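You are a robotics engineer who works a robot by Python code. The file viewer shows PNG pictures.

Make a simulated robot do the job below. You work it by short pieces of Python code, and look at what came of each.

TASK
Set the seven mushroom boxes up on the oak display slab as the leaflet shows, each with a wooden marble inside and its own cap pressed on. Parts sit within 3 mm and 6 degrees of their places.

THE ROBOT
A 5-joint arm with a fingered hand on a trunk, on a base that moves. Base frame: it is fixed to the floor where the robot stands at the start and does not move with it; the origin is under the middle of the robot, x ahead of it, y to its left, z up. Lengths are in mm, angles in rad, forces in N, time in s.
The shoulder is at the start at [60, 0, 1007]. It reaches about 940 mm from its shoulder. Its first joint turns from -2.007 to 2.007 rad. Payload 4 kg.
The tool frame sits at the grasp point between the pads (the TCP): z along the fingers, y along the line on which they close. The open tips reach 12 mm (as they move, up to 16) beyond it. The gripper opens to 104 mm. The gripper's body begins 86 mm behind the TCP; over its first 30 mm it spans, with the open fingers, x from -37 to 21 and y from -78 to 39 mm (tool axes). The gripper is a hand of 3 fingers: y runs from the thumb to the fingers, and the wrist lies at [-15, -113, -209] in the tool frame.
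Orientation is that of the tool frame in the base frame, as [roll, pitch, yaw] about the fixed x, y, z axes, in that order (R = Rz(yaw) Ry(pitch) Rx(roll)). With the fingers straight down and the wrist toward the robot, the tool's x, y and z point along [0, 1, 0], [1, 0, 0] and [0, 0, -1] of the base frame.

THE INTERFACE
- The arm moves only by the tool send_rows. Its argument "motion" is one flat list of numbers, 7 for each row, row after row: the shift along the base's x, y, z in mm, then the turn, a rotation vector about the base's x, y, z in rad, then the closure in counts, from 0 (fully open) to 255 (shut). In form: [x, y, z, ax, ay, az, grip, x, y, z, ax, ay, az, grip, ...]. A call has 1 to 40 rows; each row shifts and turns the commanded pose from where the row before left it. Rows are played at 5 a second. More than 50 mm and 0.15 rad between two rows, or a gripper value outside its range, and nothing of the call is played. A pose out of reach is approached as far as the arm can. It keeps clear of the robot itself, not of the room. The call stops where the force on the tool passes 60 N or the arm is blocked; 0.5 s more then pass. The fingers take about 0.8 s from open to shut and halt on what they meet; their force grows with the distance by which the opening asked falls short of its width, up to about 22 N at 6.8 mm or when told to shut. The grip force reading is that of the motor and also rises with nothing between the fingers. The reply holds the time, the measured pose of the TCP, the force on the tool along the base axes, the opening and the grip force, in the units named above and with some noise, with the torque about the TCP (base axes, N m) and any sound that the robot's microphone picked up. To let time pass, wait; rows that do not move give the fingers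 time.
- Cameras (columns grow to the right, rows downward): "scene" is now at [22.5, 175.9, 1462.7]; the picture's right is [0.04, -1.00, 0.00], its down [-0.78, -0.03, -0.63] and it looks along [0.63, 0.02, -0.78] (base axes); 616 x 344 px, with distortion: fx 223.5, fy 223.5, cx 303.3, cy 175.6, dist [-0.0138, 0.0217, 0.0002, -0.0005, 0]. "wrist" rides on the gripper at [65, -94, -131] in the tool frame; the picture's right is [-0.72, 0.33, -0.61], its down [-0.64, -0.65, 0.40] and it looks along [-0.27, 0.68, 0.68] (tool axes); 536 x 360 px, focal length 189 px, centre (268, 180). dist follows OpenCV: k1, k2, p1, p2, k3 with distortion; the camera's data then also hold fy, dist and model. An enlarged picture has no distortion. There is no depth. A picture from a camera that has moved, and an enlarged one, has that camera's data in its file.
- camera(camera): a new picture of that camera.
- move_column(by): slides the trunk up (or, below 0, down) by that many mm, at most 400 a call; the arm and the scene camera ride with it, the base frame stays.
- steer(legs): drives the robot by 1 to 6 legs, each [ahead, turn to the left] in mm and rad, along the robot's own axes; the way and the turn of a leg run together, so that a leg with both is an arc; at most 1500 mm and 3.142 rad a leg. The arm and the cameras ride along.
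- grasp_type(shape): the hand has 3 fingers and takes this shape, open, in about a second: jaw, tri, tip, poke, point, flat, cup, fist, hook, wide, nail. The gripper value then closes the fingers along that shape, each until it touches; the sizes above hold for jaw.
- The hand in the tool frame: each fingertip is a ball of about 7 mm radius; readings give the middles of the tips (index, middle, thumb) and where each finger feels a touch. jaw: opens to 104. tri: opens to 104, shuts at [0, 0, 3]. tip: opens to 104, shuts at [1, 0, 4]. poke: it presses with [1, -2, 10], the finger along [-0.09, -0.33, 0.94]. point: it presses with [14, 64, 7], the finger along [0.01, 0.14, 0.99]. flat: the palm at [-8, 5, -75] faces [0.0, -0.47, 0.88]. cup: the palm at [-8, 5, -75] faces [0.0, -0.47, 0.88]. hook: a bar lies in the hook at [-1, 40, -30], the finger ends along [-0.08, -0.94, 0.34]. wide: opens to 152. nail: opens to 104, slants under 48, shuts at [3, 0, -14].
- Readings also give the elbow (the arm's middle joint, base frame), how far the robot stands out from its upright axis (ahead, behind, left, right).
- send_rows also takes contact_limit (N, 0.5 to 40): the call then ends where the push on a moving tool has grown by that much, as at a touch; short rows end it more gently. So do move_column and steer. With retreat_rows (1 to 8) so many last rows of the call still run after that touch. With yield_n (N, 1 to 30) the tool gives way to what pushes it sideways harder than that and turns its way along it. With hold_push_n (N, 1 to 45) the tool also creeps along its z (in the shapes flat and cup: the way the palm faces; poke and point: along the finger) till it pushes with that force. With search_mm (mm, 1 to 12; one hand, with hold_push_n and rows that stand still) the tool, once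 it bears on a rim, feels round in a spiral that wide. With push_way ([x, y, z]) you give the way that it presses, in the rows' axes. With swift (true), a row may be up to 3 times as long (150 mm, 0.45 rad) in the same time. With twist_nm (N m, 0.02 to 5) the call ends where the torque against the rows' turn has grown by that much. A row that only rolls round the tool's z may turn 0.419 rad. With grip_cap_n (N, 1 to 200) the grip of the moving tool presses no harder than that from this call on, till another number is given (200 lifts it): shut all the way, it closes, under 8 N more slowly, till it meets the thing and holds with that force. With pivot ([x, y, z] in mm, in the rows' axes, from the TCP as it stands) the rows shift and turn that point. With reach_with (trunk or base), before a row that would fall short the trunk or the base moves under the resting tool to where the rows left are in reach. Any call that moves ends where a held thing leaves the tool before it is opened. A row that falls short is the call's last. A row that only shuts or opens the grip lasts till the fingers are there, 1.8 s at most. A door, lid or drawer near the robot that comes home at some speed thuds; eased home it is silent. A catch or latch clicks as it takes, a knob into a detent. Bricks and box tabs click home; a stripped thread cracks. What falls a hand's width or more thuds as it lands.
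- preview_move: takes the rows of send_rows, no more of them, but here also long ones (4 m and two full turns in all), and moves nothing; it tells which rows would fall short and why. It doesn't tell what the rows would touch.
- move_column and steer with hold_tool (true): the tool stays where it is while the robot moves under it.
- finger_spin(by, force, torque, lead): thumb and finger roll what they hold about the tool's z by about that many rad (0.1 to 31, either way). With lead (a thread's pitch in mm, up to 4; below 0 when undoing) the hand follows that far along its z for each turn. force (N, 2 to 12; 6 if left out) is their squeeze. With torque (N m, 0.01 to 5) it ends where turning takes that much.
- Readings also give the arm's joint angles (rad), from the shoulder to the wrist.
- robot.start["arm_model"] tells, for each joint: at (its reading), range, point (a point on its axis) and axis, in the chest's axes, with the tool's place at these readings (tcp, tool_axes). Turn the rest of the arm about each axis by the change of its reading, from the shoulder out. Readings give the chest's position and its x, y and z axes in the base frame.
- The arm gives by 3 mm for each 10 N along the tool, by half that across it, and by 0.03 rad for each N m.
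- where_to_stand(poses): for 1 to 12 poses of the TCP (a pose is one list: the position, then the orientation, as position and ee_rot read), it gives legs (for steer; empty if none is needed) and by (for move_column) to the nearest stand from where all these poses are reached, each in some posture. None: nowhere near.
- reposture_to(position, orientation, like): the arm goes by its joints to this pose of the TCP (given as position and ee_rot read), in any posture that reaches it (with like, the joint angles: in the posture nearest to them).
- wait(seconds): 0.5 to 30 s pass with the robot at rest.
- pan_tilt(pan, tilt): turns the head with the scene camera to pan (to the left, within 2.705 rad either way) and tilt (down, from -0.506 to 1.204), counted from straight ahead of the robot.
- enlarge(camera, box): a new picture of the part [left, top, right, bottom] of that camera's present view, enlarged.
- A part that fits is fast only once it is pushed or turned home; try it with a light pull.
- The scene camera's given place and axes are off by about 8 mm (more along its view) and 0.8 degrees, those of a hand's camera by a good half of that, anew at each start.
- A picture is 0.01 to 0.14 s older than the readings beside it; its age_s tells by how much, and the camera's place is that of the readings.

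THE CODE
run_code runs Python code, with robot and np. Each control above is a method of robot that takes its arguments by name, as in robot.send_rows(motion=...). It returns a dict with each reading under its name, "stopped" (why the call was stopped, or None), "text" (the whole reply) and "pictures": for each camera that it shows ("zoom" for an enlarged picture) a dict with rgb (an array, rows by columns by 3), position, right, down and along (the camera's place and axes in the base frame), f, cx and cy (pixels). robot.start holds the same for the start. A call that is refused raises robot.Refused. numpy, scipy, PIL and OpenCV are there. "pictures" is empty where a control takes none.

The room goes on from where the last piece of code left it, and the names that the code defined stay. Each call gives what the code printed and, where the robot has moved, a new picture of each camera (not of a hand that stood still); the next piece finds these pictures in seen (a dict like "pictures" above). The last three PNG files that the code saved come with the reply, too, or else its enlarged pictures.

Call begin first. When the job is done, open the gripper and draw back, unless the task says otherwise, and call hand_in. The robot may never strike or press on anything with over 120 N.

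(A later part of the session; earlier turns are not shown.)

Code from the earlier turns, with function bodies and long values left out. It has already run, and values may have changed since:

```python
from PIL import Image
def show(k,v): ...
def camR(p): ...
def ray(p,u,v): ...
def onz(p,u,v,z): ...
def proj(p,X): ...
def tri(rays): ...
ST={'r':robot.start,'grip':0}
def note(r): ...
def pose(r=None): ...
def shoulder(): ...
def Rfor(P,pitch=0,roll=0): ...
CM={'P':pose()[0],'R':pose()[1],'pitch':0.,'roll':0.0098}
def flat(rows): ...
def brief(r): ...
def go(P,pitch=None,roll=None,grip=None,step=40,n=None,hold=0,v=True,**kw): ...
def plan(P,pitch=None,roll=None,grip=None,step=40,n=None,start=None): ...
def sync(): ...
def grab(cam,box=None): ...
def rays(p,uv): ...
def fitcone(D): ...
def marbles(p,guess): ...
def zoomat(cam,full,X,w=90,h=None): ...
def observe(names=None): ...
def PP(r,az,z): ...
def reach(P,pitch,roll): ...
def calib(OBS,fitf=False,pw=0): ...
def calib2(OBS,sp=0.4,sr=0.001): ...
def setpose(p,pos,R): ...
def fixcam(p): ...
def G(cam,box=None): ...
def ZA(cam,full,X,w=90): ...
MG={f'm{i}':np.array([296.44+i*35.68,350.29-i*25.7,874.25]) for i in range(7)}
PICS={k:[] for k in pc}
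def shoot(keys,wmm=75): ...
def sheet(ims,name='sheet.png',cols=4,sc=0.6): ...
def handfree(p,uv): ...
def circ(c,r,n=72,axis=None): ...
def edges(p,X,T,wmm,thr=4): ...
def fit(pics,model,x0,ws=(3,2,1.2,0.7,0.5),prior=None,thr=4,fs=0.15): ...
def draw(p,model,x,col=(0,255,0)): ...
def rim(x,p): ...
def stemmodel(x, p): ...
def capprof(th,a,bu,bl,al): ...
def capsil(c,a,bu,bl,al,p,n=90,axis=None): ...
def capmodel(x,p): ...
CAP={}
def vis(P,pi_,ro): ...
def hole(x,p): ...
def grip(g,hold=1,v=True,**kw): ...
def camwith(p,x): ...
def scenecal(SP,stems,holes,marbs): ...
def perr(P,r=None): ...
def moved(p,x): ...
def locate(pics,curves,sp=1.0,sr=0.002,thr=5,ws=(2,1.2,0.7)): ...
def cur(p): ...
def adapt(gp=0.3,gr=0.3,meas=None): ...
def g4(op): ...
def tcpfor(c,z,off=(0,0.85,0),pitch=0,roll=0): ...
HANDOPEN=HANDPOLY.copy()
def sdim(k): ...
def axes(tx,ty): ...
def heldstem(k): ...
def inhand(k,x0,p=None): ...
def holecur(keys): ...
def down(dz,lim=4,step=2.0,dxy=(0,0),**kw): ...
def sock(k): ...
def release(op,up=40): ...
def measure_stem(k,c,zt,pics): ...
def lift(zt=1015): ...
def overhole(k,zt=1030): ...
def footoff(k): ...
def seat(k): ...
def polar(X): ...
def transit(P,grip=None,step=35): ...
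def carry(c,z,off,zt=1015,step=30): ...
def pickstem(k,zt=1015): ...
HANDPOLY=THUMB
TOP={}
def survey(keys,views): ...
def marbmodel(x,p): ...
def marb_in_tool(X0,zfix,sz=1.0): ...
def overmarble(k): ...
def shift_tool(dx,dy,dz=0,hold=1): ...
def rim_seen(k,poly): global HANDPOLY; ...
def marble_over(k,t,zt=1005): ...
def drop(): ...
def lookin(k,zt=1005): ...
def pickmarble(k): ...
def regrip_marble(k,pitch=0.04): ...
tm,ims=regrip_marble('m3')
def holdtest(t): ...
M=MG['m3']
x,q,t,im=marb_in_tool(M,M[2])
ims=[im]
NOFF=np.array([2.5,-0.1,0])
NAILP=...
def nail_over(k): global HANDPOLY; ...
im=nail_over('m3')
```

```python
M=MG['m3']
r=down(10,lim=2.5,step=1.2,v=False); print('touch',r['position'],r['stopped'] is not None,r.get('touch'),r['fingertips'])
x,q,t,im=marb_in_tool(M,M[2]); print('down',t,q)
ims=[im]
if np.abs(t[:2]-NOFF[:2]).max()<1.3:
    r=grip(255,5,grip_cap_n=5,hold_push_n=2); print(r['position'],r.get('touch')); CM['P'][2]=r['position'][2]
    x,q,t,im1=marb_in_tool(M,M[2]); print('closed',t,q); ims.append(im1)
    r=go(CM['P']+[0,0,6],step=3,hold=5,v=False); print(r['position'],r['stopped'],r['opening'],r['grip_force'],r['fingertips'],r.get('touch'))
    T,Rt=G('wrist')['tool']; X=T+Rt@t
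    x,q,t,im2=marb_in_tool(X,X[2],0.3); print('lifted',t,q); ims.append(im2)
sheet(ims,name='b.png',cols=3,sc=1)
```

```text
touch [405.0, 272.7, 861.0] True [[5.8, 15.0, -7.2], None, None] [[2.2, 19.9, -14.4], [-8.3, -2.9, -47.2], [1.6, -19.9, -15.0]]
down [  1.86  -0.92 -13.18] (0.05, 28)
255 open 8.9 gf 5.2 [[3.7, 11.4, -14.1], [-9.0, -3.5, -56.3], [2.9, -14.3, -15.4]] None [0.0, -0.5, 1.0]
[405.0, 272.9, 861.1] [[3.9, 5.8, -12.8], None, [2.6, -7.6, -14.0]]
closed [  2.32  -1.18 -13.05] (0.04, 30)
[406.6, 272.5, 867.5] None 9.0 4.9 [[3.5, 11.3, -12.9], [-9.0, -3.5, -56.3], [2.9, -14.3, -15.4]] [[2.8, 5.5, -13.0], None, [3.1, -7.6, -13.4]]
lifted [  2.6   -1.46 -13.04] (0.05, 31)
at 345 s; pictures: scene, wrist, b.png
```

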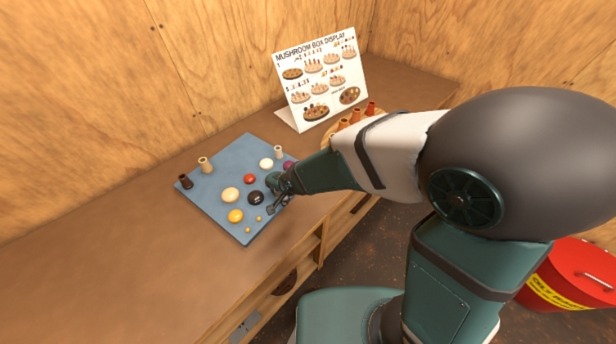

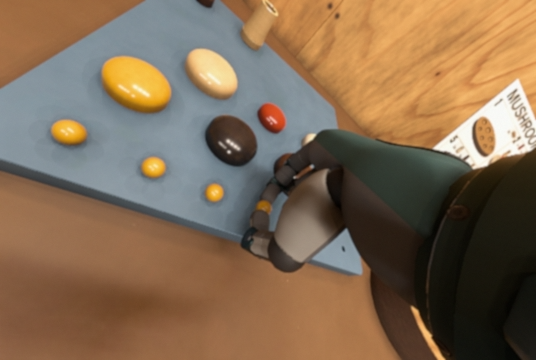

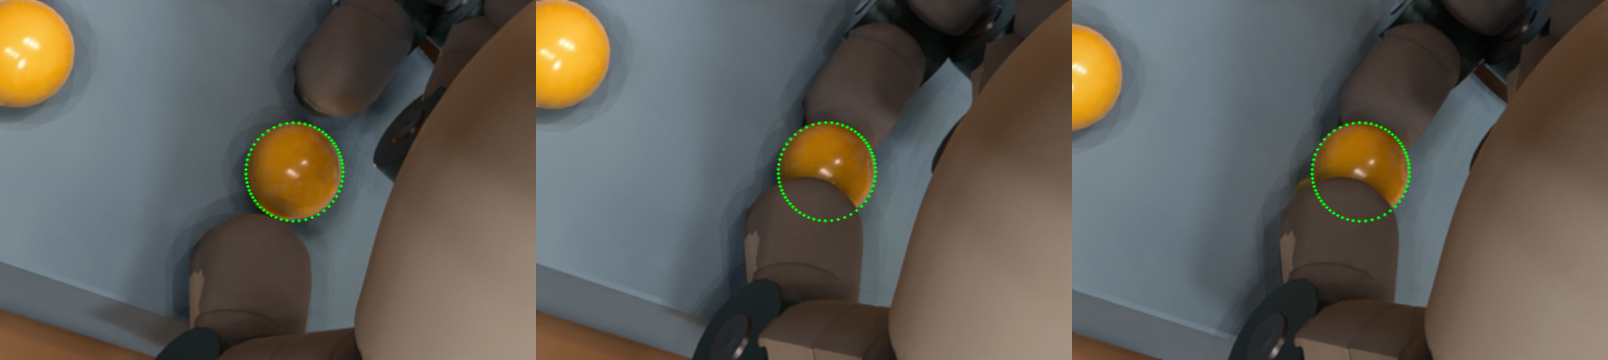

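```python
def marb_now(t):
    T,Rt=G('wrist')['tool']; X=T+Rt@t
    x,q,t2,im=marb_in_tool(X,X[2],1.0); return t2,q,im
t0=t.copy()
for dz in (4,-4,4,-4,6):
    r=go(CM['P']+[0,0,dz],n=1,hold=4,v=False); t2,q,im=marb_now(t0); print(t2-t0,q,r['opening'],r['grip_force'],r['stopped'],r.get('touch'))
    if r['stopped']: break
Image.fromarray(im).save('a.png')
```

```text
[ 0.02 -0.01  0.  ] (0.04, 28) 9.0 4.8 None [[2.9, 5.7, -13.7], None, [3.5, -8.5, -13.3]]
[-0.02  0.    0.  ] (0.04, 27) 9.0 5.2 None [[3.3, 5.3, -13.5], None, [3.1, -8.6, -14.0]]
[ 0.05 -0.06  0.  ] (0.05, 27) 9.0 5.2 None [[2.9, 5.9, -13.1], None, [2.7, -7.6, -13.7]]
[-0.01 -0.03 -0.  ] (0.04, 26) 9.0 5.0 None [[2.9, 5.4, -13.4], None, [3.6, -8.1, -13.7]]
[ 0.04 -0.04  0.  ] (0.04, 28) 9.0 4.9 None [[2.6, 5.5, -12.7], None, [2.4, -8.3, -14.5]]
at 351 s; pictures: scene, wrist, a.png
```

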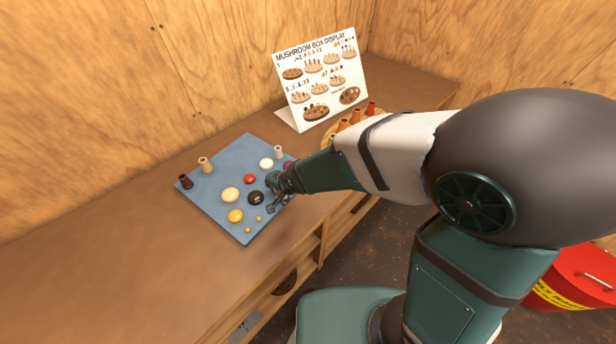

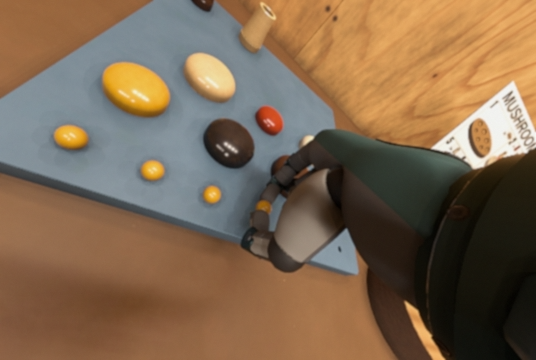

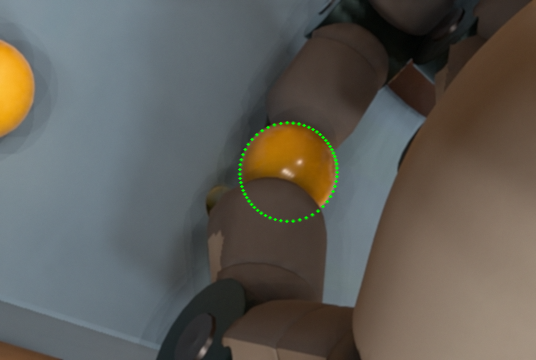

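```python
NAIL2=np.array([[246,232],[248,212],[256,198],[258,190],[272,174],[290,152],[322,126],[360,130],[410,143],[470,152],[536,145],[536,360],[425,360],[410,305],[365,270],[342,228],[310,262],[285,274],[243,256]],np.float32)
def rim_seen(k,poly,box=[200,175,300,242]):
    global HANDPOLY
    old=HANDPOLY; HANDPOLY=poly
    p=G('wrist',box); c=TOP[k]; d=sdim(k)
    m=lambda x,p: rim(np.r_[x[:2],c[2],d['ro'],d['ri']],p)
    x,q=fit([p],m,c[:2],ws=(2,1.5,1,0.6),thr=4,prior=lambda x:(x-c[:2])*0.2); HANDPOLY=old
    return x,q,p,draw(p,m,x)
def marble_over(k,t,zt=1000):
    c=TOP[k]; z0=c[2]+t[2]+7
    carry(c,z0+35,t,zt); adapt()
    go(tcpfor(c,z0+20,t),step=10,hold=2,v=False); adapt()
    for i in range(3):
        x,q,p,im=rim_seen(k,NAIL2); T,Rt=p['tool']; e=(T+Rt@t)[:2]-x; print('marble-rim',e,'seen',x-c[:2],q,'h',round(T[2]-z0,1))
        if np.linalg.norm(e)<0.9 or q[1]<25 or np.linalg.norm(e)>4: break
        go(CM['P']-np.r_[0.6*e,0],n=1,hold=2,v=False)
    r=go(np.r_[CM['P'][:2],z0+2.5],step=4,hold=2,contact_limit=3)
    x,q,p,im2=rim_seen(k,NAIL2); T,Rt=p['tool']; e=(T+Rt@t)[:2]-x; print('final marble-rim',e,'seen',x-c[:2],q,'h',round(T[2]-z0,1))
    return [im,im2,ZA('scene',G('scene'),c,50)['rgb']]
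tm=t2.copy()
sheet(marble_over('sC',tm),name='b.png',cols=3,sc=1)
```

```text
marble-rim [ 0.92 -0.29] seen [-0.75  0.34] (0.08, 49) h 19.7
marble-rim [-0.   -0.27] seen [-0.63  0.81] (0.07, 52) h 19.5
t=360.7 P=[761.3, -1.6, 947.4] rot=[-3.139, 0.001, 1.55] F=[-0.2, -0.5, -0.3] open=9.0 gf=4.9 stop=None  err [ 0.18 -0.08 -0.45] [-0.94  2.61  2.1 ]
final marble-rim [-0.56 -0.42] seen [0.03 0.41] (0.07, 26) h 1.2
at 361 s; pictures: scene, wrist, b.png
```

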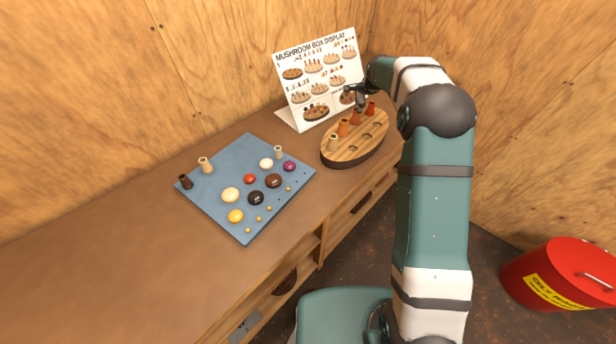

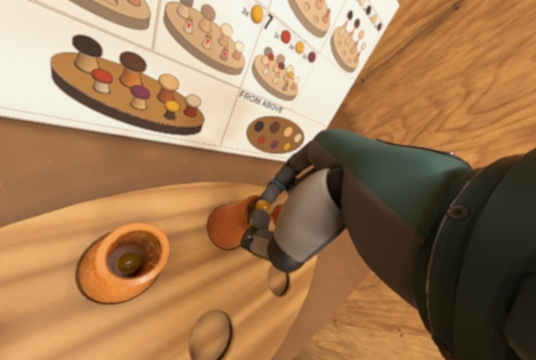

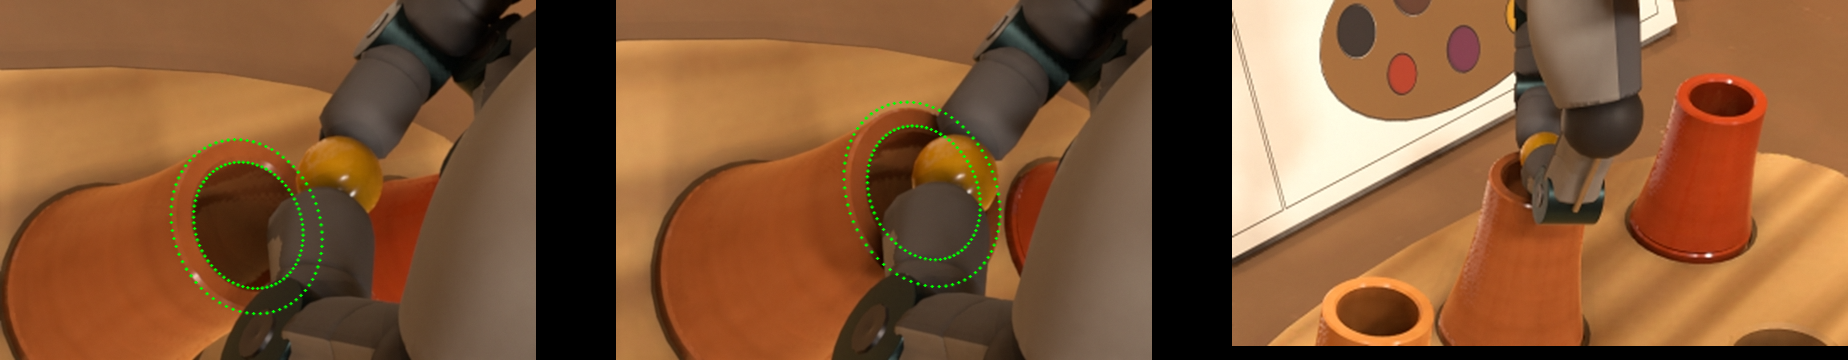

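```python
drop()
def pickmarble(k):
    M=MG[k]; lift(1000); transit(tcpfor(M,1000,NOFF),grip=g4(24))
    im=nail_over(k)
    r=down(10,lim=2.5,step=1.2,v=False); print('touch',r['position'],r['stopped'] is not None,r.get('touch'))
    assert r['position'][2]<863.5
    for i in range(3):
        x,q,t,im=marb_in_tool(M,M[2]); print('down',t,q); e=t[:2]-NOFF[:2]
        if abs(e[0])<0.9 and abs(e[1])<1.5: break
        shift_tool(0,0,2); shift_tool(*(0.7*e)); r=down(6,lim=2.5,step=1.2,v=False)
    assert abs(e[0])<1.4 and abs(e[1])<2
    r=grip(255,5,grip_cap_n=5,hold_push_n=2); CM['P'][2]=r['position'][2]
    x,q,t,im1=marb_in_tool(M,M[2]); print('closed',t,q,r.get('touch'))
    for dz in (6,-2,4,4):
        r=go(CM['P']+[0,0,dz],step=3,hold=4,v=False); t2,q,im2=marb_now(t); print(t2-t,q,r['opening'],r['grip_force'],r['stopped'])
        assert not r['stopped'] and r['opening']>6 and np.abs(t2-t).max()<1.2
    return t2,[im,im1,im2]
tm,ims=pickmarble('m1'); ims+=marble_over('sR',tm); sheet(ims,name='a.png',cols=3,sc=1)
```

```text
201.0576923076923 open 22.3 gf 0.1 [[1.8, 19.5, -13.3], [-8.8, -4.4, -46.9], [1.9, -19.2, -14.3]] None [-0.7, 0.2, 0.7]
[]
above [ 3.89 -0.3  -7.48] (0.06, 31) [[1.8, 19.5, -13.3], [-8.8, -4.4, -46.9], [1.6, -19.9, -14.8]]
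above [ 2.77  0.85 -6.8 ] (0.03, 27) [[1.8, 19.5, -13.3], [-8.8, -4.4, -46.9], [1.6, -19.9, -14.8]]
above [ 3.   -1.35 -7.87] (0.04, 25) [[1.8, 19.5, -13.3], [-8.8, -4.4, -46.9], [1.6, -19.9, -14.8]]
touch [333.1, 324.1, 862.2] True [[5.8, 13.9, -6.9], None, None]
down [  0.98  -0.02 -12.7 ] (0.03, 22)
down [  2.72  -0.03 -13.06] (0.03, 27)
255 open 9.9 gf 4.8 [[3.6, 11.2, -14.0], [-9.2, -3.8, -55.9], [3.0, -14.2, -14.8]] None [-0.1, -1.1, 2.5]
closed [  3.18  -0.75 -13.18] (0.02, 22) [[5.4, 9.1, -11.6], None, [2.6, -8.0, -13.8]]
[ 0.16 -0.3   0.  ] (0.02, 26) 9.4 4.8 None
[ 0.16 -0.29  0.  ] (0.04, 32) 9.4 5.1 None
[ 0.17 -0.3   0.  ] (0.04, 31) 9.4 5.0 None
[ 0.19 -0.3   0.  ] (0.03, 31) 9.4 5.1 None
marble-rim [ 1.38 -0.87] seen [0.02 0.4 ] (0.07, 55) h 17.1
marble-rim [-0.81  0.25] seen [-0.92  0.4 ] (0.09, 48) h 18.5
t=398.7 P=[817.0, -68.4, 941.8] rot=[3.137, 0.0, 1.459] F=[-0.7, -0.5, -0.5] open=9.0 gf=5.1 stop=None  err [ 0.52 -0.07  1.57] [-0.51 -4.56 -2.58]
final marble-rim [-0.04  0.63] seen [ 0.22 -0.02] (0.05, 32) h 3.4
at 399 s; pictures: scene, wrist, a.png
```

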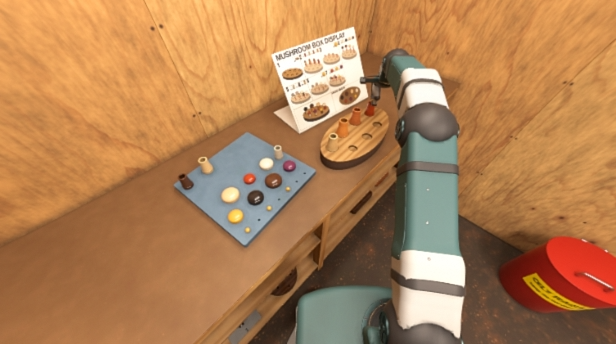

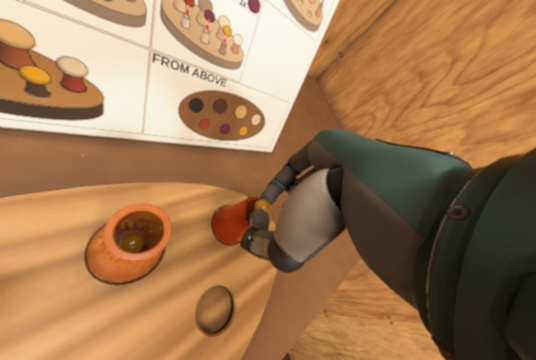

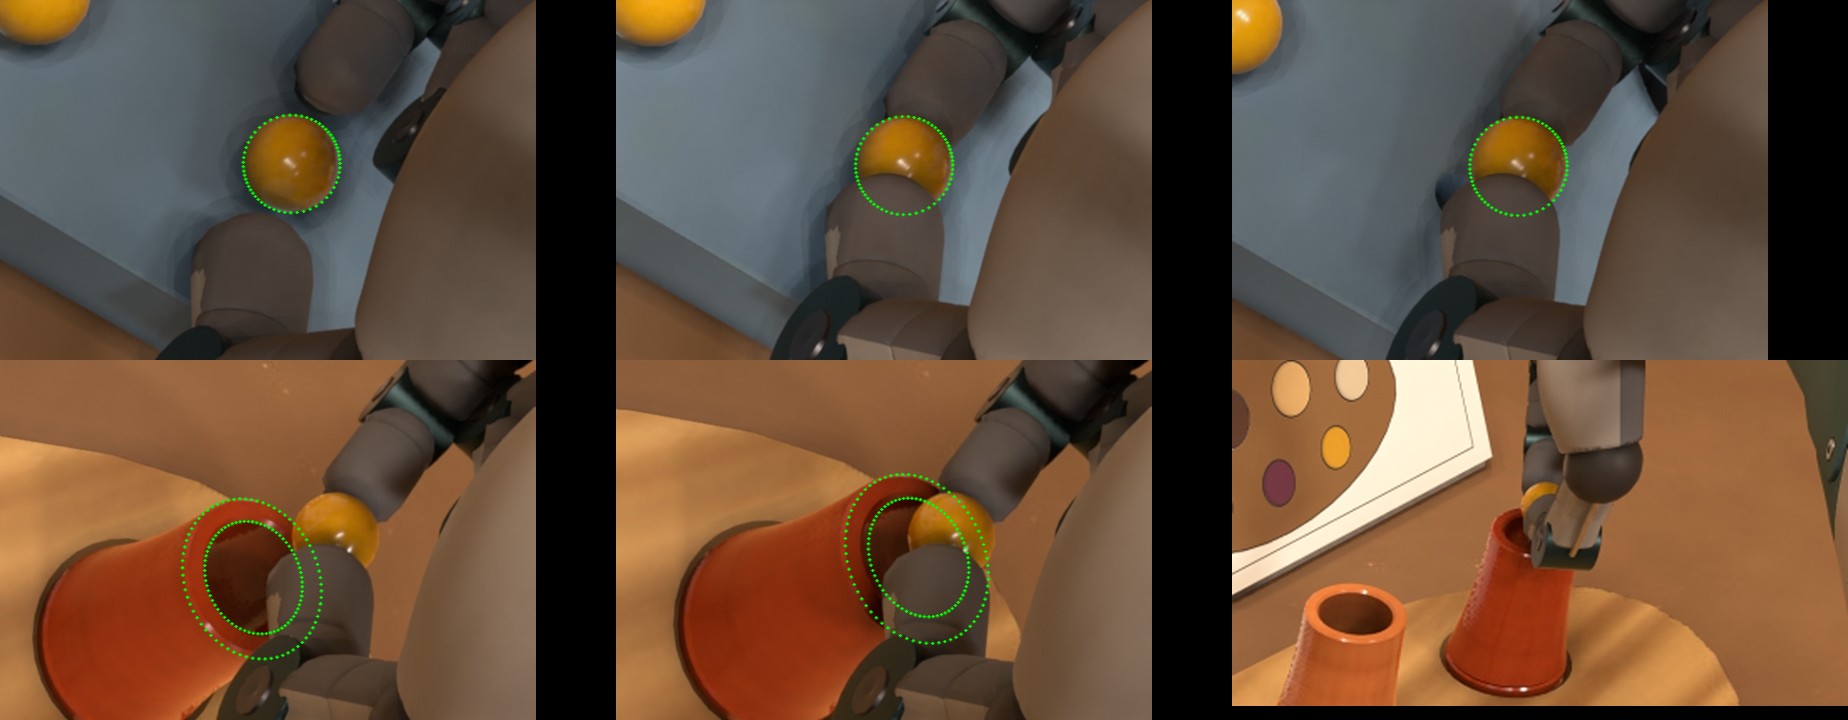

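```python
drop()
az=polar(TOP['sR'])[1]-0.085
for rr in (790,785,780,775,770,765):
    ok,t=reach(PP(rr,az,968),0,0)
    if ok: break
print(rr); go(PP(rr,az,968),hold=2)
f=G('wrist'); sheet([ZA('wrist',f,TOP['sR']-[0,0,15],90)['rgb']],name='b.png',sc=1.3)
```

```text
201.0576923076923 open 22.6 gf 0.0 [[1.6, 17.9, -12.6], [-9.1, -4.1, -47.6], [2.5, -19.7, -15.2]] None [0.0, -0.2, -0.9]
[]
790
t=402.9 P=[838.0, -135.3, 968.0] rot=[3.141, 0.003, 1.381] F=[0.6, 0.2, -0.6] open=22.6 gf=0.0 stop=None  err [-0.56 -0.83  0.  ] [-3.06 -0.02 -0.36]
at 403 s; pictures: scene, wrist, b.png
```

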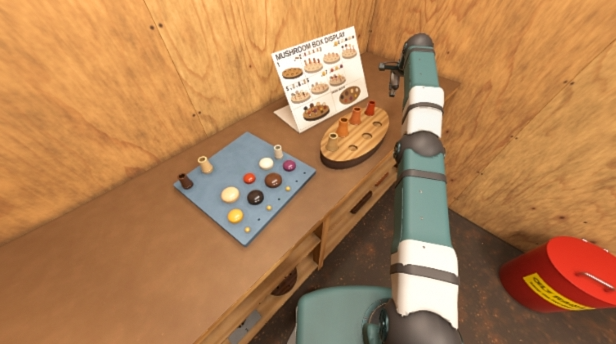

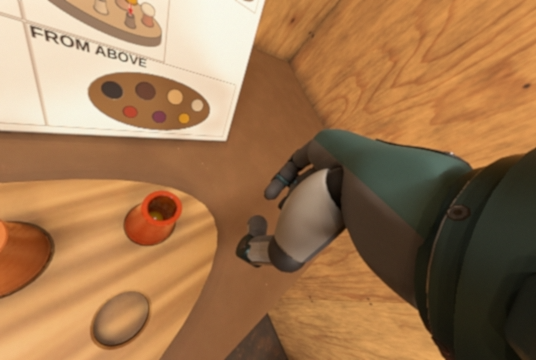

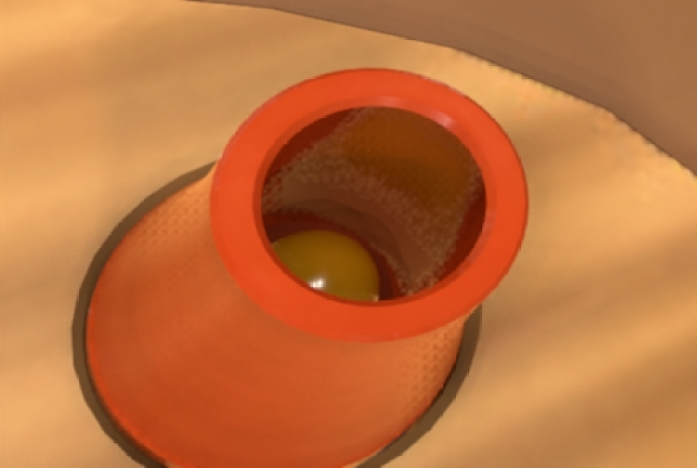

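```python
go(PP(740,az,1000),v=False); note(robot.grasp_type(shape='tri')); ST['grip']=0
HANDPOLY=HANDOPEN
CP={k:[] for k in CAP}
def shootcaps(keys):
    f=G('wrist')
    for k in keys:
        X=CAP[k][:3]; u,v=proj(f,X)[0]; d=(X-f['position'])@f['along']
        if d<30 or not(40<u<400 and 30<v<330) or not handfree(f,np.array([[u,v]]))[0]: continue
        w=int(np.clip(1.5*2.6*CAP[k][3]*189/d*(np.linalg.norm(X-f['position'])/d),90,220)); CP[k].append(ZA('wrist',f,X,w))
for P,pi_ in ((PP(520,0.3,1000),0),(PP(470,0.42,950),0),(PP(420,0.55,930),-0.15),(PP(410,0.75,930),-0.25),(PP(500,0.72,960),0.1)):
    if CM['P'][1]<0: transit(P)
    if vis(P,pi_,0): shootcaps(CAP)
def capmodel2(x,p): return [capsil(np.r_[x[0],x[1],x[6]+x[2]],x[3],x[4],x[2],0.01+x[5],p)]  # x,y,rim height,a,dome height,-,zbottom
ims=[]
for k in ['cR','cY','cP','cW','cK','cT','cB']:
    x0=np.r_[CAP[k][:2],7,CAP[k][3],CAP[k][4],0.0,868.0]
    x,q=fit(CP[k]+PICS[k],capmodel2,x0,ws=(2,1.5,1,0.7,0.5),thr=7,prior=lambda x:[x[5]*10,(x[6]-868)*1]); print(k,x,q,len(CP[k])); CAP[k+'2']=x
    ims+=[draw(p,capmodel2,x) for p in CP[k][:4]]+[np.zeros((360,536,3),np.uint8)]*(4-len(CP[k][:4]))
C2={k[:2]:CAP.pop(k) for k in list(CAP) if k.endswith('2')}
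sheet(ims,name='a.png',cols=4,sc=0.62)
```

```text
t=408.4 P=[554.3, 153.7, 999.4] rot=[-3.139, 0.002, 1.842] F=[0.9, 0.6, 0.8] open=95.8 gf=0.1 stop=None  err [-2.47  0.53 -0.6 ] [-2.62  1.96  0.11]
t=410.6 P=[488.4, 192.8, 949.6] rot=[-3.14, 0.001, 1.962] F=[-0.5, -0.8, 0.0] open=95.8 gf=0.0 stop=None  err [-0.75  1.65 -0.4 ] [-1.53  1.09  3.19]
t=412.8 P=[417.5, 220.8, 931.8] rot=[2.991, -0.003, 2.085] F=[0.1, -0.4, 0.6] open=95.8 gf=0.2 stop=None  err [-0.56  1.77  1.8 ] [ 2.9   0.96 -0.  ]
skip would fall short: row 3 (row 3: joint 3 at its end (1 is at the shoulder); short by 6.0 mm and 0.017 rad; the last pose is in reach with the trunk moved by -50.0 mm; with reach_with the robot looks for a place from which the rows are in reach)
fingertips at the last pose, as now bent (base frame): [[398.0, 324.0, 942.0], [410.0, 310.0, 941.0], [317.0, 241.0, 915.0]]
t=415.5 P=[436.9, 330.9, 958.0] rot=[-3.04, -0.001, 2.259] F=[0.0, 0.3, -0.5] open=95.8 gf=0.2 stop=None  err [ 1.    1.71 -2.  ] [-0.24  1.87 -1.73]
cR [479.65 378.66   6.97  19.84  10.1    0.01 868.41] (0.06, 268) 3
cY [338.88 393.51   3.7   21.6   18.32  -0.01 869.47] (0.05, 188) 2
cP [538.34 249.94   2.96  23.16  19.34  -0.   869.53] (0.08, 235) 4
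cW [545.84 330.6    5.94  24.48  15.61  -0.08 869.05] (0.11, 313) 3
cK [405.22 345.73   3.68  26.07  19.37  -0.   869.56] (0.08, 273) 3
cT [413.36 426.57   3.94  27.68  20.9   -0.   868.6 ] (0.05, 224) 2
cB [473.07 297.84   7.25  28.54  17.72  -0.   868.37] (0.1, 246) 3
at 416 s; pictures: scene, wrist, a.png
```

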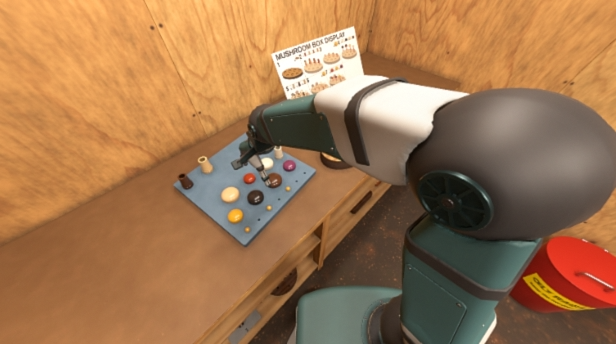

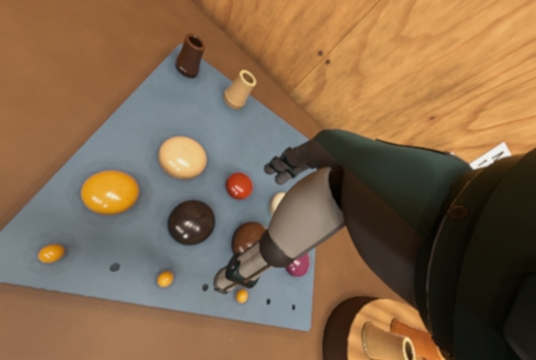

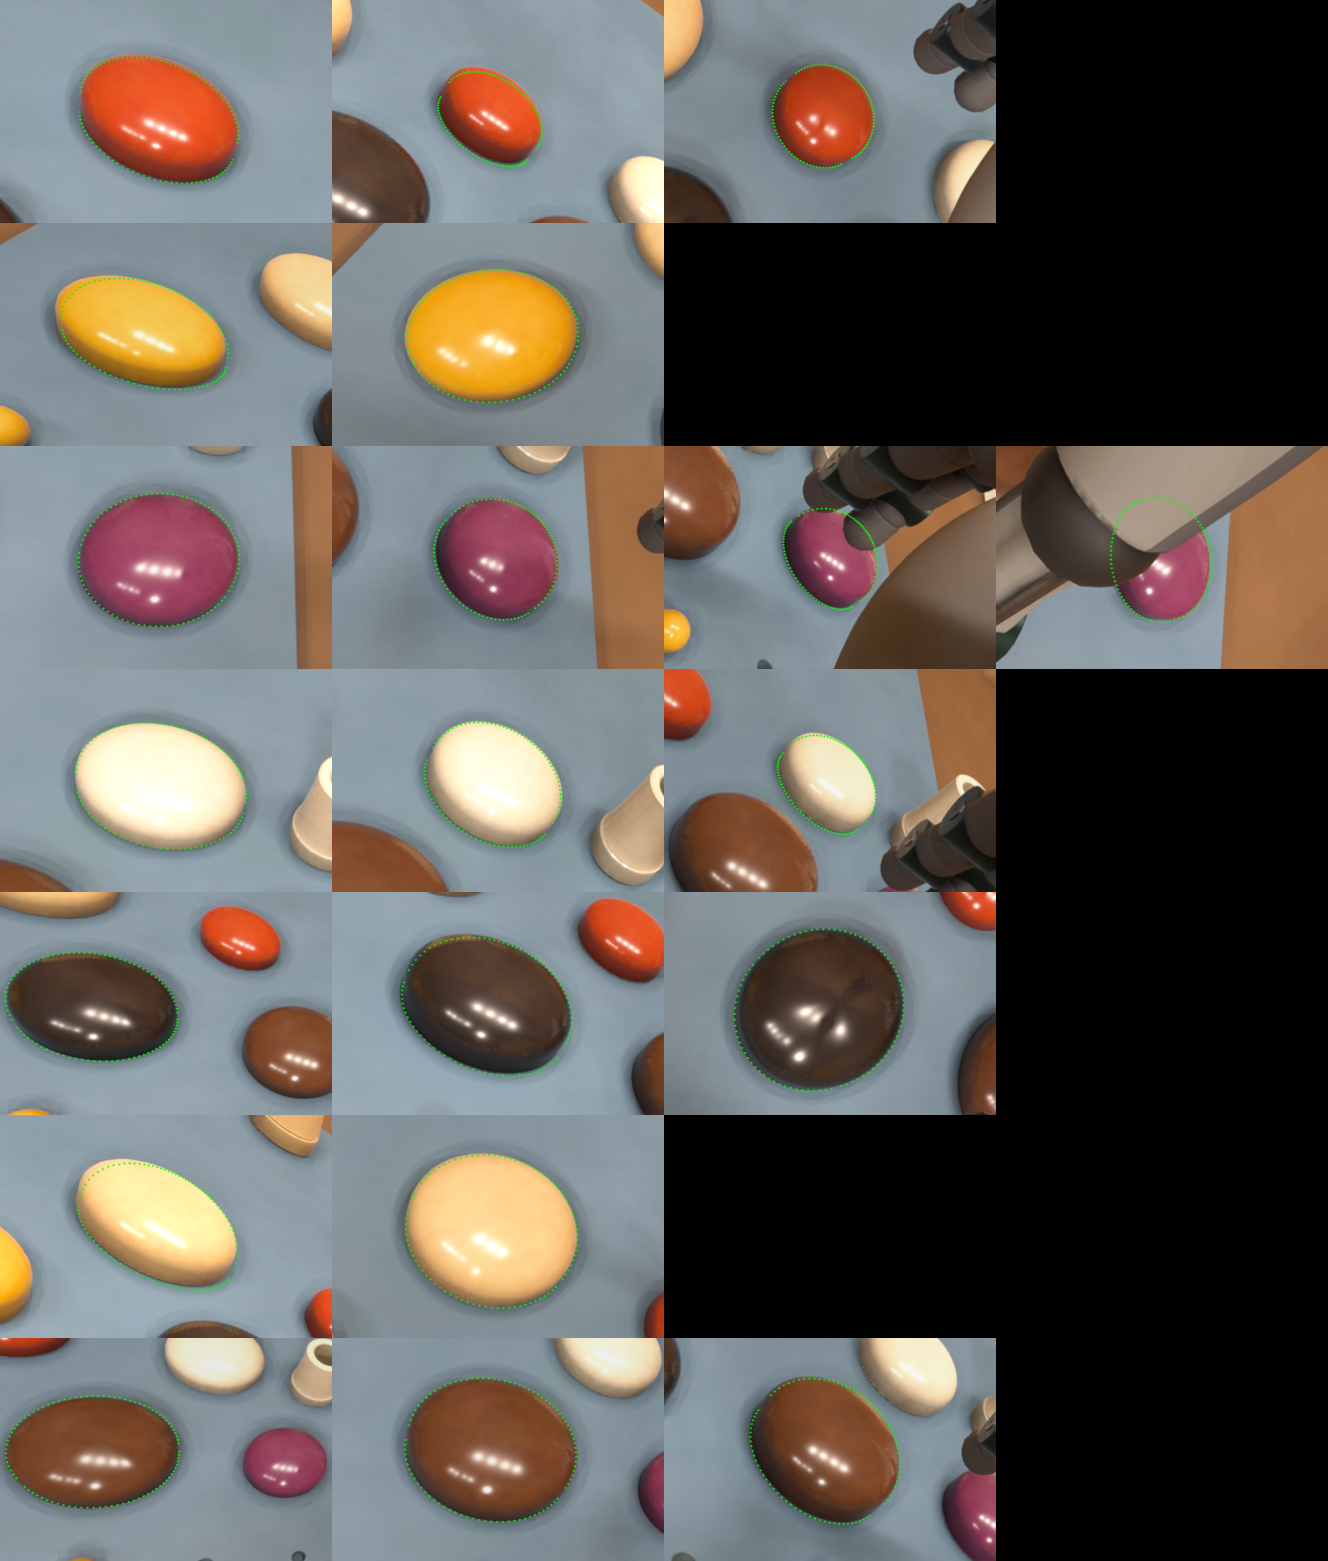

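```python
def capcurves(c,a,hr,b,p,A=None,n=120):
    A=np.eye(3) if A is None else A
    C=A.T@(p['position']-c); t=np.linspace(0,2*np.pi,n,endpoint=False)
    U=np.c_[np.cos(t),np.sin(t),0*t]; T=np.c_[-np.sin(t),np.cos(t),0*t]
    o=[(c+(a*U)@A.T,T@A.T,U@C>a+0.08*np.linalg.norm(C[:2]))]
    Cs=(C-[0,0,hr])/[a,a,b]; D=np.linalg.norm(Cs); w=Cs/D; e1=np.cross([0,0,1],w); e1/=np.linalg.norm(e1); e2=np.cross(w,e1); rr=np.sqrt(1-1/D**2)
    S=w/D+rr*(np.outer(np.cos(t),e1)+np.outer(np.sin(t),e2)); TT=(np.outer(-np.sin(t),e1)+np.outer(np.cos(t),e2))*[a,a,b]; TT/=np.linalg.norm(TT,axis=1)[:,None]
    o.append((c+(S*[a,a,b]+[0,0,hr])@A.T,TT@A.T,S[:,2]>0.02)); return o
def capm(x,p): return capcurves(x[:3],x[3],x[4],x[5],p)
ims=[]
for i,k in enumerate(['cR','cY','cP','cW','cK','cT','cB']):
    x0=np.r_[C2[k][:2],868.3,20+1.5*i,8,11]
    x,q=fit(CP[k]+PICS[k],capm,x0,ws=(2,1.5,1,0.7,0.5),thr=7); print(k,x,q); C2[k]=x
    ims+=[draw(p,capm,x) for p in CP[k][:3]]+[np.zeros((360,536,3),np.uint8)]*(3-len(CP[k][:3]))
sheet(ims[:6]+ims[12:],name='b.png',cols=3,sc=0.8)
```

```text
cR [479.42 378.59 868.95  19.98   5.36  14.14] (0.06, 322)
cY [338.9  393.5  869.55  21.62   3.5   18.34] (0.05, 255)
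cP [538.33 249.95 869.56  23.2    2.74  19.61] (0.09, 314)
cW [545.78 330.59 869.    24.52   5.99  15.65] (0.11, 383)
cK [405.2  345.71 869.7   26.11   3.42  19.54] (0.06, 359)
cT [413.34 426.55 868.63  27.66   4.09  20.66] (0.05, 279)
cB [472.8  297.75 869.51  28.98   4.13  20.62] (0.09, 299)
at 416 s; pictures: b.png
```

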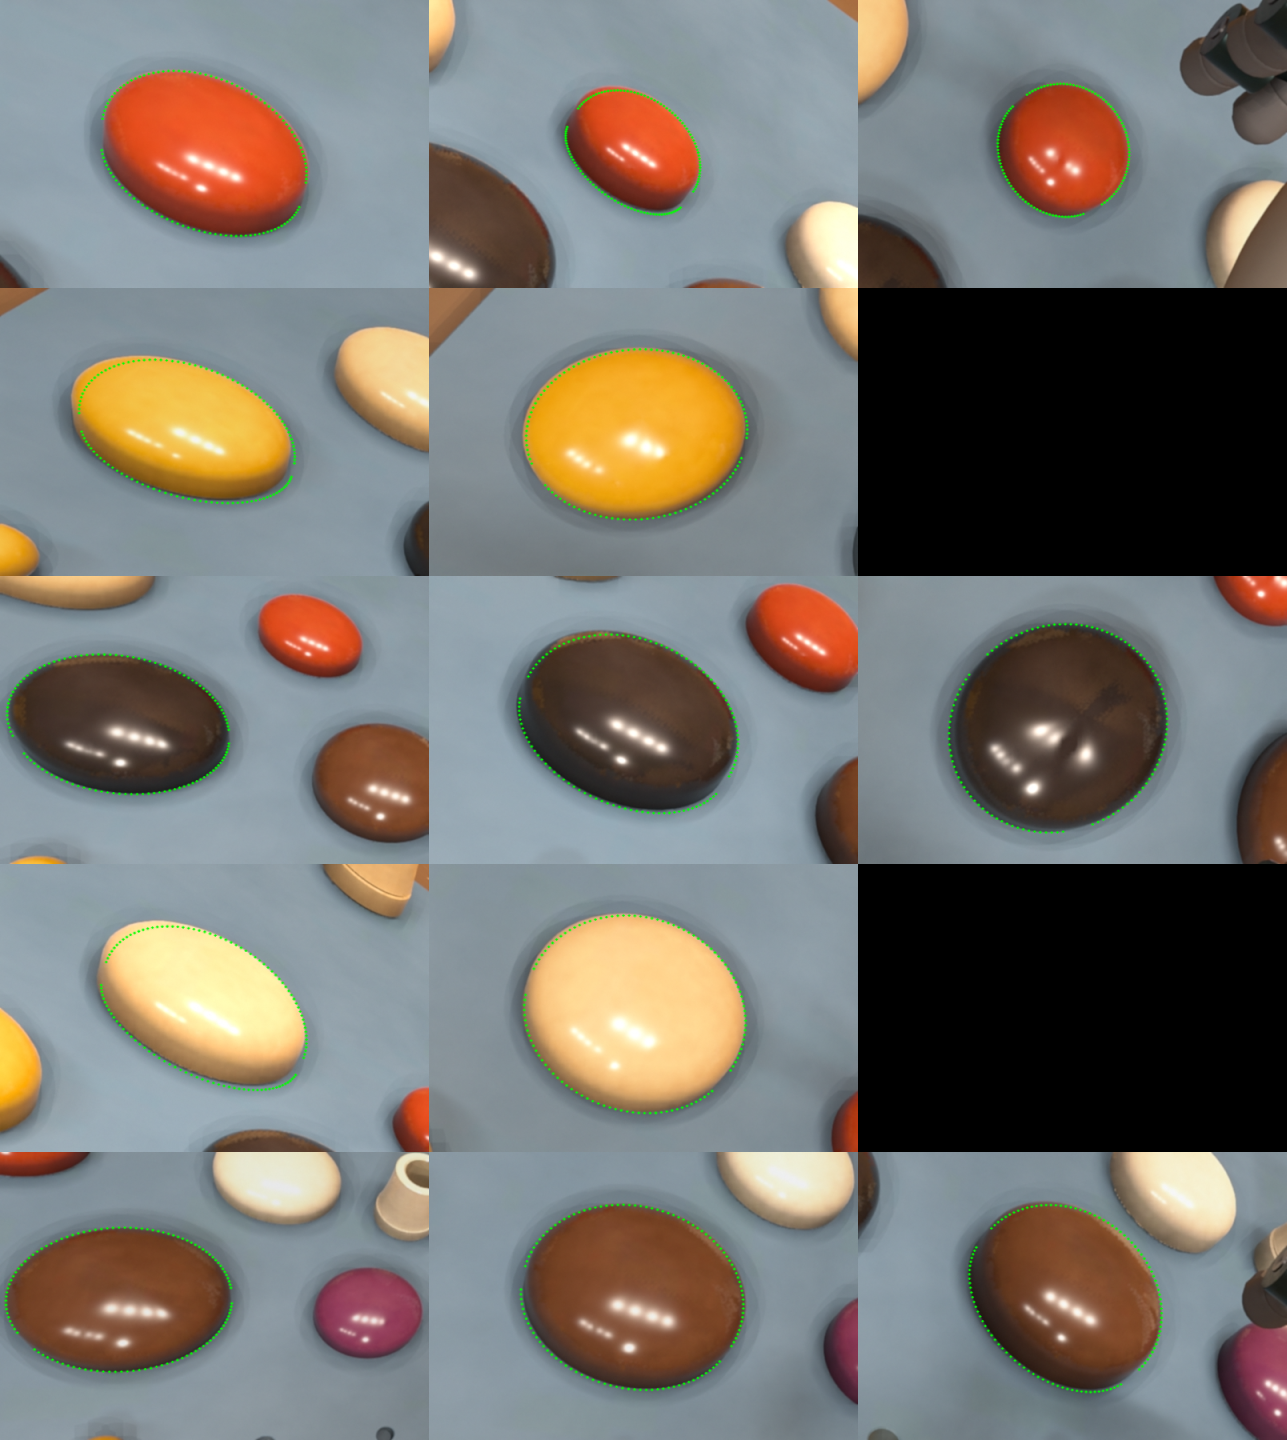

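```python
ims=[]
def score(pics,model,x,thr=7):
    n=0;tot=0
    for p in pics:
        for X,T,v in model(x,p):
            E,nn,ok,sc=edges(p,X,T,0.6,thr); v=v&handfree(p,proj(p,X)); n+=(ok&v).sum(); tot+=v.sum()
    return n/max(tot,1)
for i,k in enumerate(['cR','cY','cP','cW','cK','cT','cB']):
    best=None
    for z0,hr,b in ((868.3,9,10),(871,6,12),(871,9,9),(874,6,9),(869,12,8)):
        x,q=fit(CP[k]+PICS[k],capm,np.r_[C2[k][:2],z0,19.7+1.5*i,hr,b],ws=(3,2.5,2,1.5,1,0.7),thr=8,fs=0.5); s=score(CP[k]+PICS[k],capm,x)
        if best is None or s>best[0]: best=(s,x,q)
    print(k,best); C2[k]=x=best[1]
    ims+=[draw(p,capm,x) for p in CP[k][:3]]+[np.zeros((360,536,3),np.uint8)]*(3-len(CP[k][:3]))
sheet(ims[:6]+ims[12:],name='a.png',cols=3,sc=0.8)
```

```text
cR (np.float64(0.3436563436563437), array([479.52, 378.62, 868.91,  19.98,   5.32,  14.02]), (0.1, 352))
cY (np.float64(0.45342706502636204), array([338.44, 393.48, 869.99,  21.42,   5.56,  15.22]), (0.06, 276))
cP (np.float64(0.39846743295019155), array([538.35, 249.96, 869.79,  23.18,   2.94,  18.72]), (0.11, 323))
cW (np.float64(0.47324613555291317), array([545.82, 330.57, 869.08,  24.52,   5.89,  15.84]), (0.11, 407))
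cK (np.float64(0.5), array([405.25, 345.71, 869.76,  26.12,   3.4 ,  19.44]), (0.09, 399))
cT (np.float64(0.4386792452830189), array([413.18, 426.56, 868.7 ,  27.57,   4.69,  20.03]), (0.1, 266))
cB (np.float64(0.4334705075445816), array([472.9 , 297.81, 869.54,  28.91,   4.57,  19.87]), (0.14, 323))
at 416 s; pictures: a.png
```

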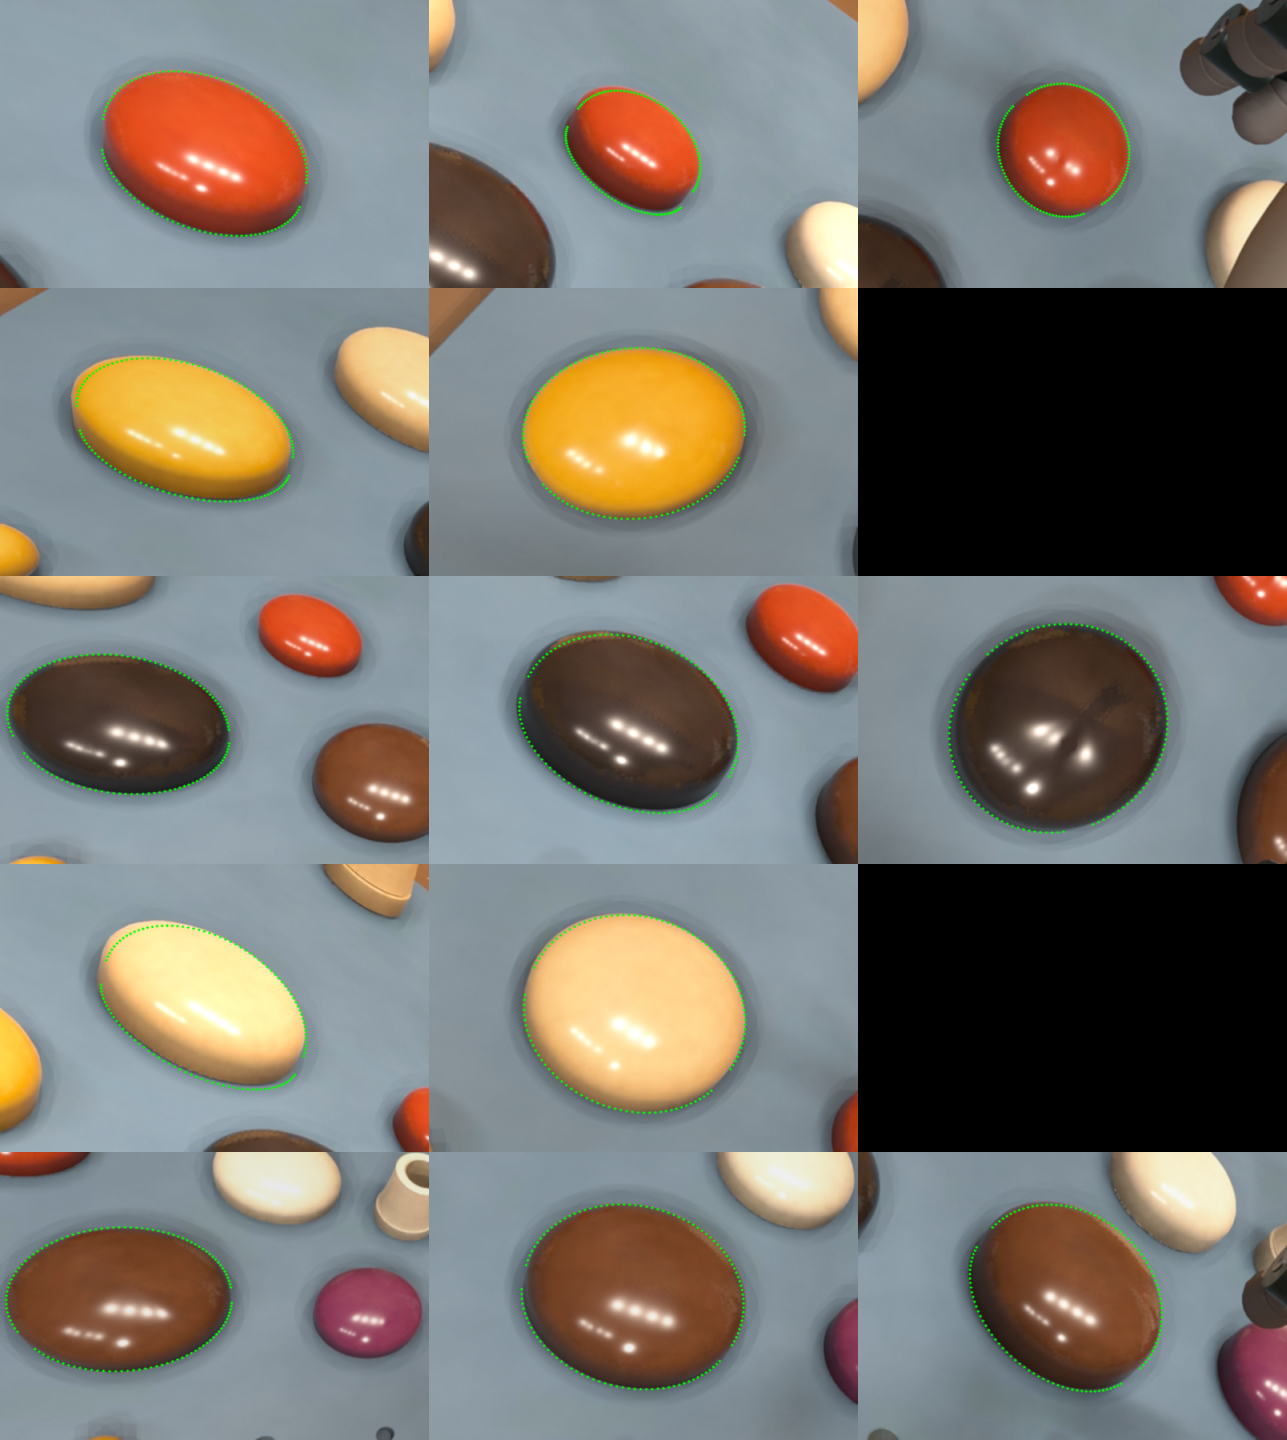

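```python
ims=[]
for i,k in enumerate(['cR','cY','cP','cW','cK','cT','cB']):
    pics=CP[k]+PICS[k]
    for j,p in enumerate(pics): p['j']=j
    m=lambda x,p: capcurves(x[:3]+x[6+3*p['j']:9+3*p['j']],x[3],x[4],x[5],p)
    x,q=fit(pics,m,np.r_[C2[k][:2],868.5,20+1.5*i,8,11,np.zeros(3*len(pics))],ws=(2.5,2,1.5,1,0.7,0.5),thr=8,prior=lambda x:x[6:]*0.4)
    print(k,x[:6],q,round(score(pics,m,x),2),np.abs(x[6:]).max().round(1)); C2[k]=x[:6]
    ims+=[draw(p,m,x) for p in CP[k][:3]]+[np.zeros((360,536,3),np.uint8)]*(3-len(CP[k][:3]))
sheet(ims[:6]+ims[12:],name='b.png',cols=3,sc=0.8)
```

```text
cR [479.47 378.64 869.03  19.84   6.62  11.15] (0.03, 832) 0.81 1.3
cY [338.43 393.41 869.65  21.3    7.34  11.86] (0.03, 428) 0.74 3.1
cP [538.26 249.97 869.18  22.9    5.93  13.85] (0.03, 638) 0.81 0.7
cW [545.85 330.48 869.26  24.4    6.87  13.26] (0.03, 671) 0.78 6.8
cK [405.2  345.76 869.54  25.86   6.14  14.82] (0.03, 636) 0.82 1.2
cT [412.78 426.35 869.39  27.34   7.18  14.91] (0.02, 530) 0.84 2.6
cB [472.89 297.95 869.76  28.86   5.88  17.  ] (0.03, 645) 0.85 1.4
at 416 s; pictures: b.png
```

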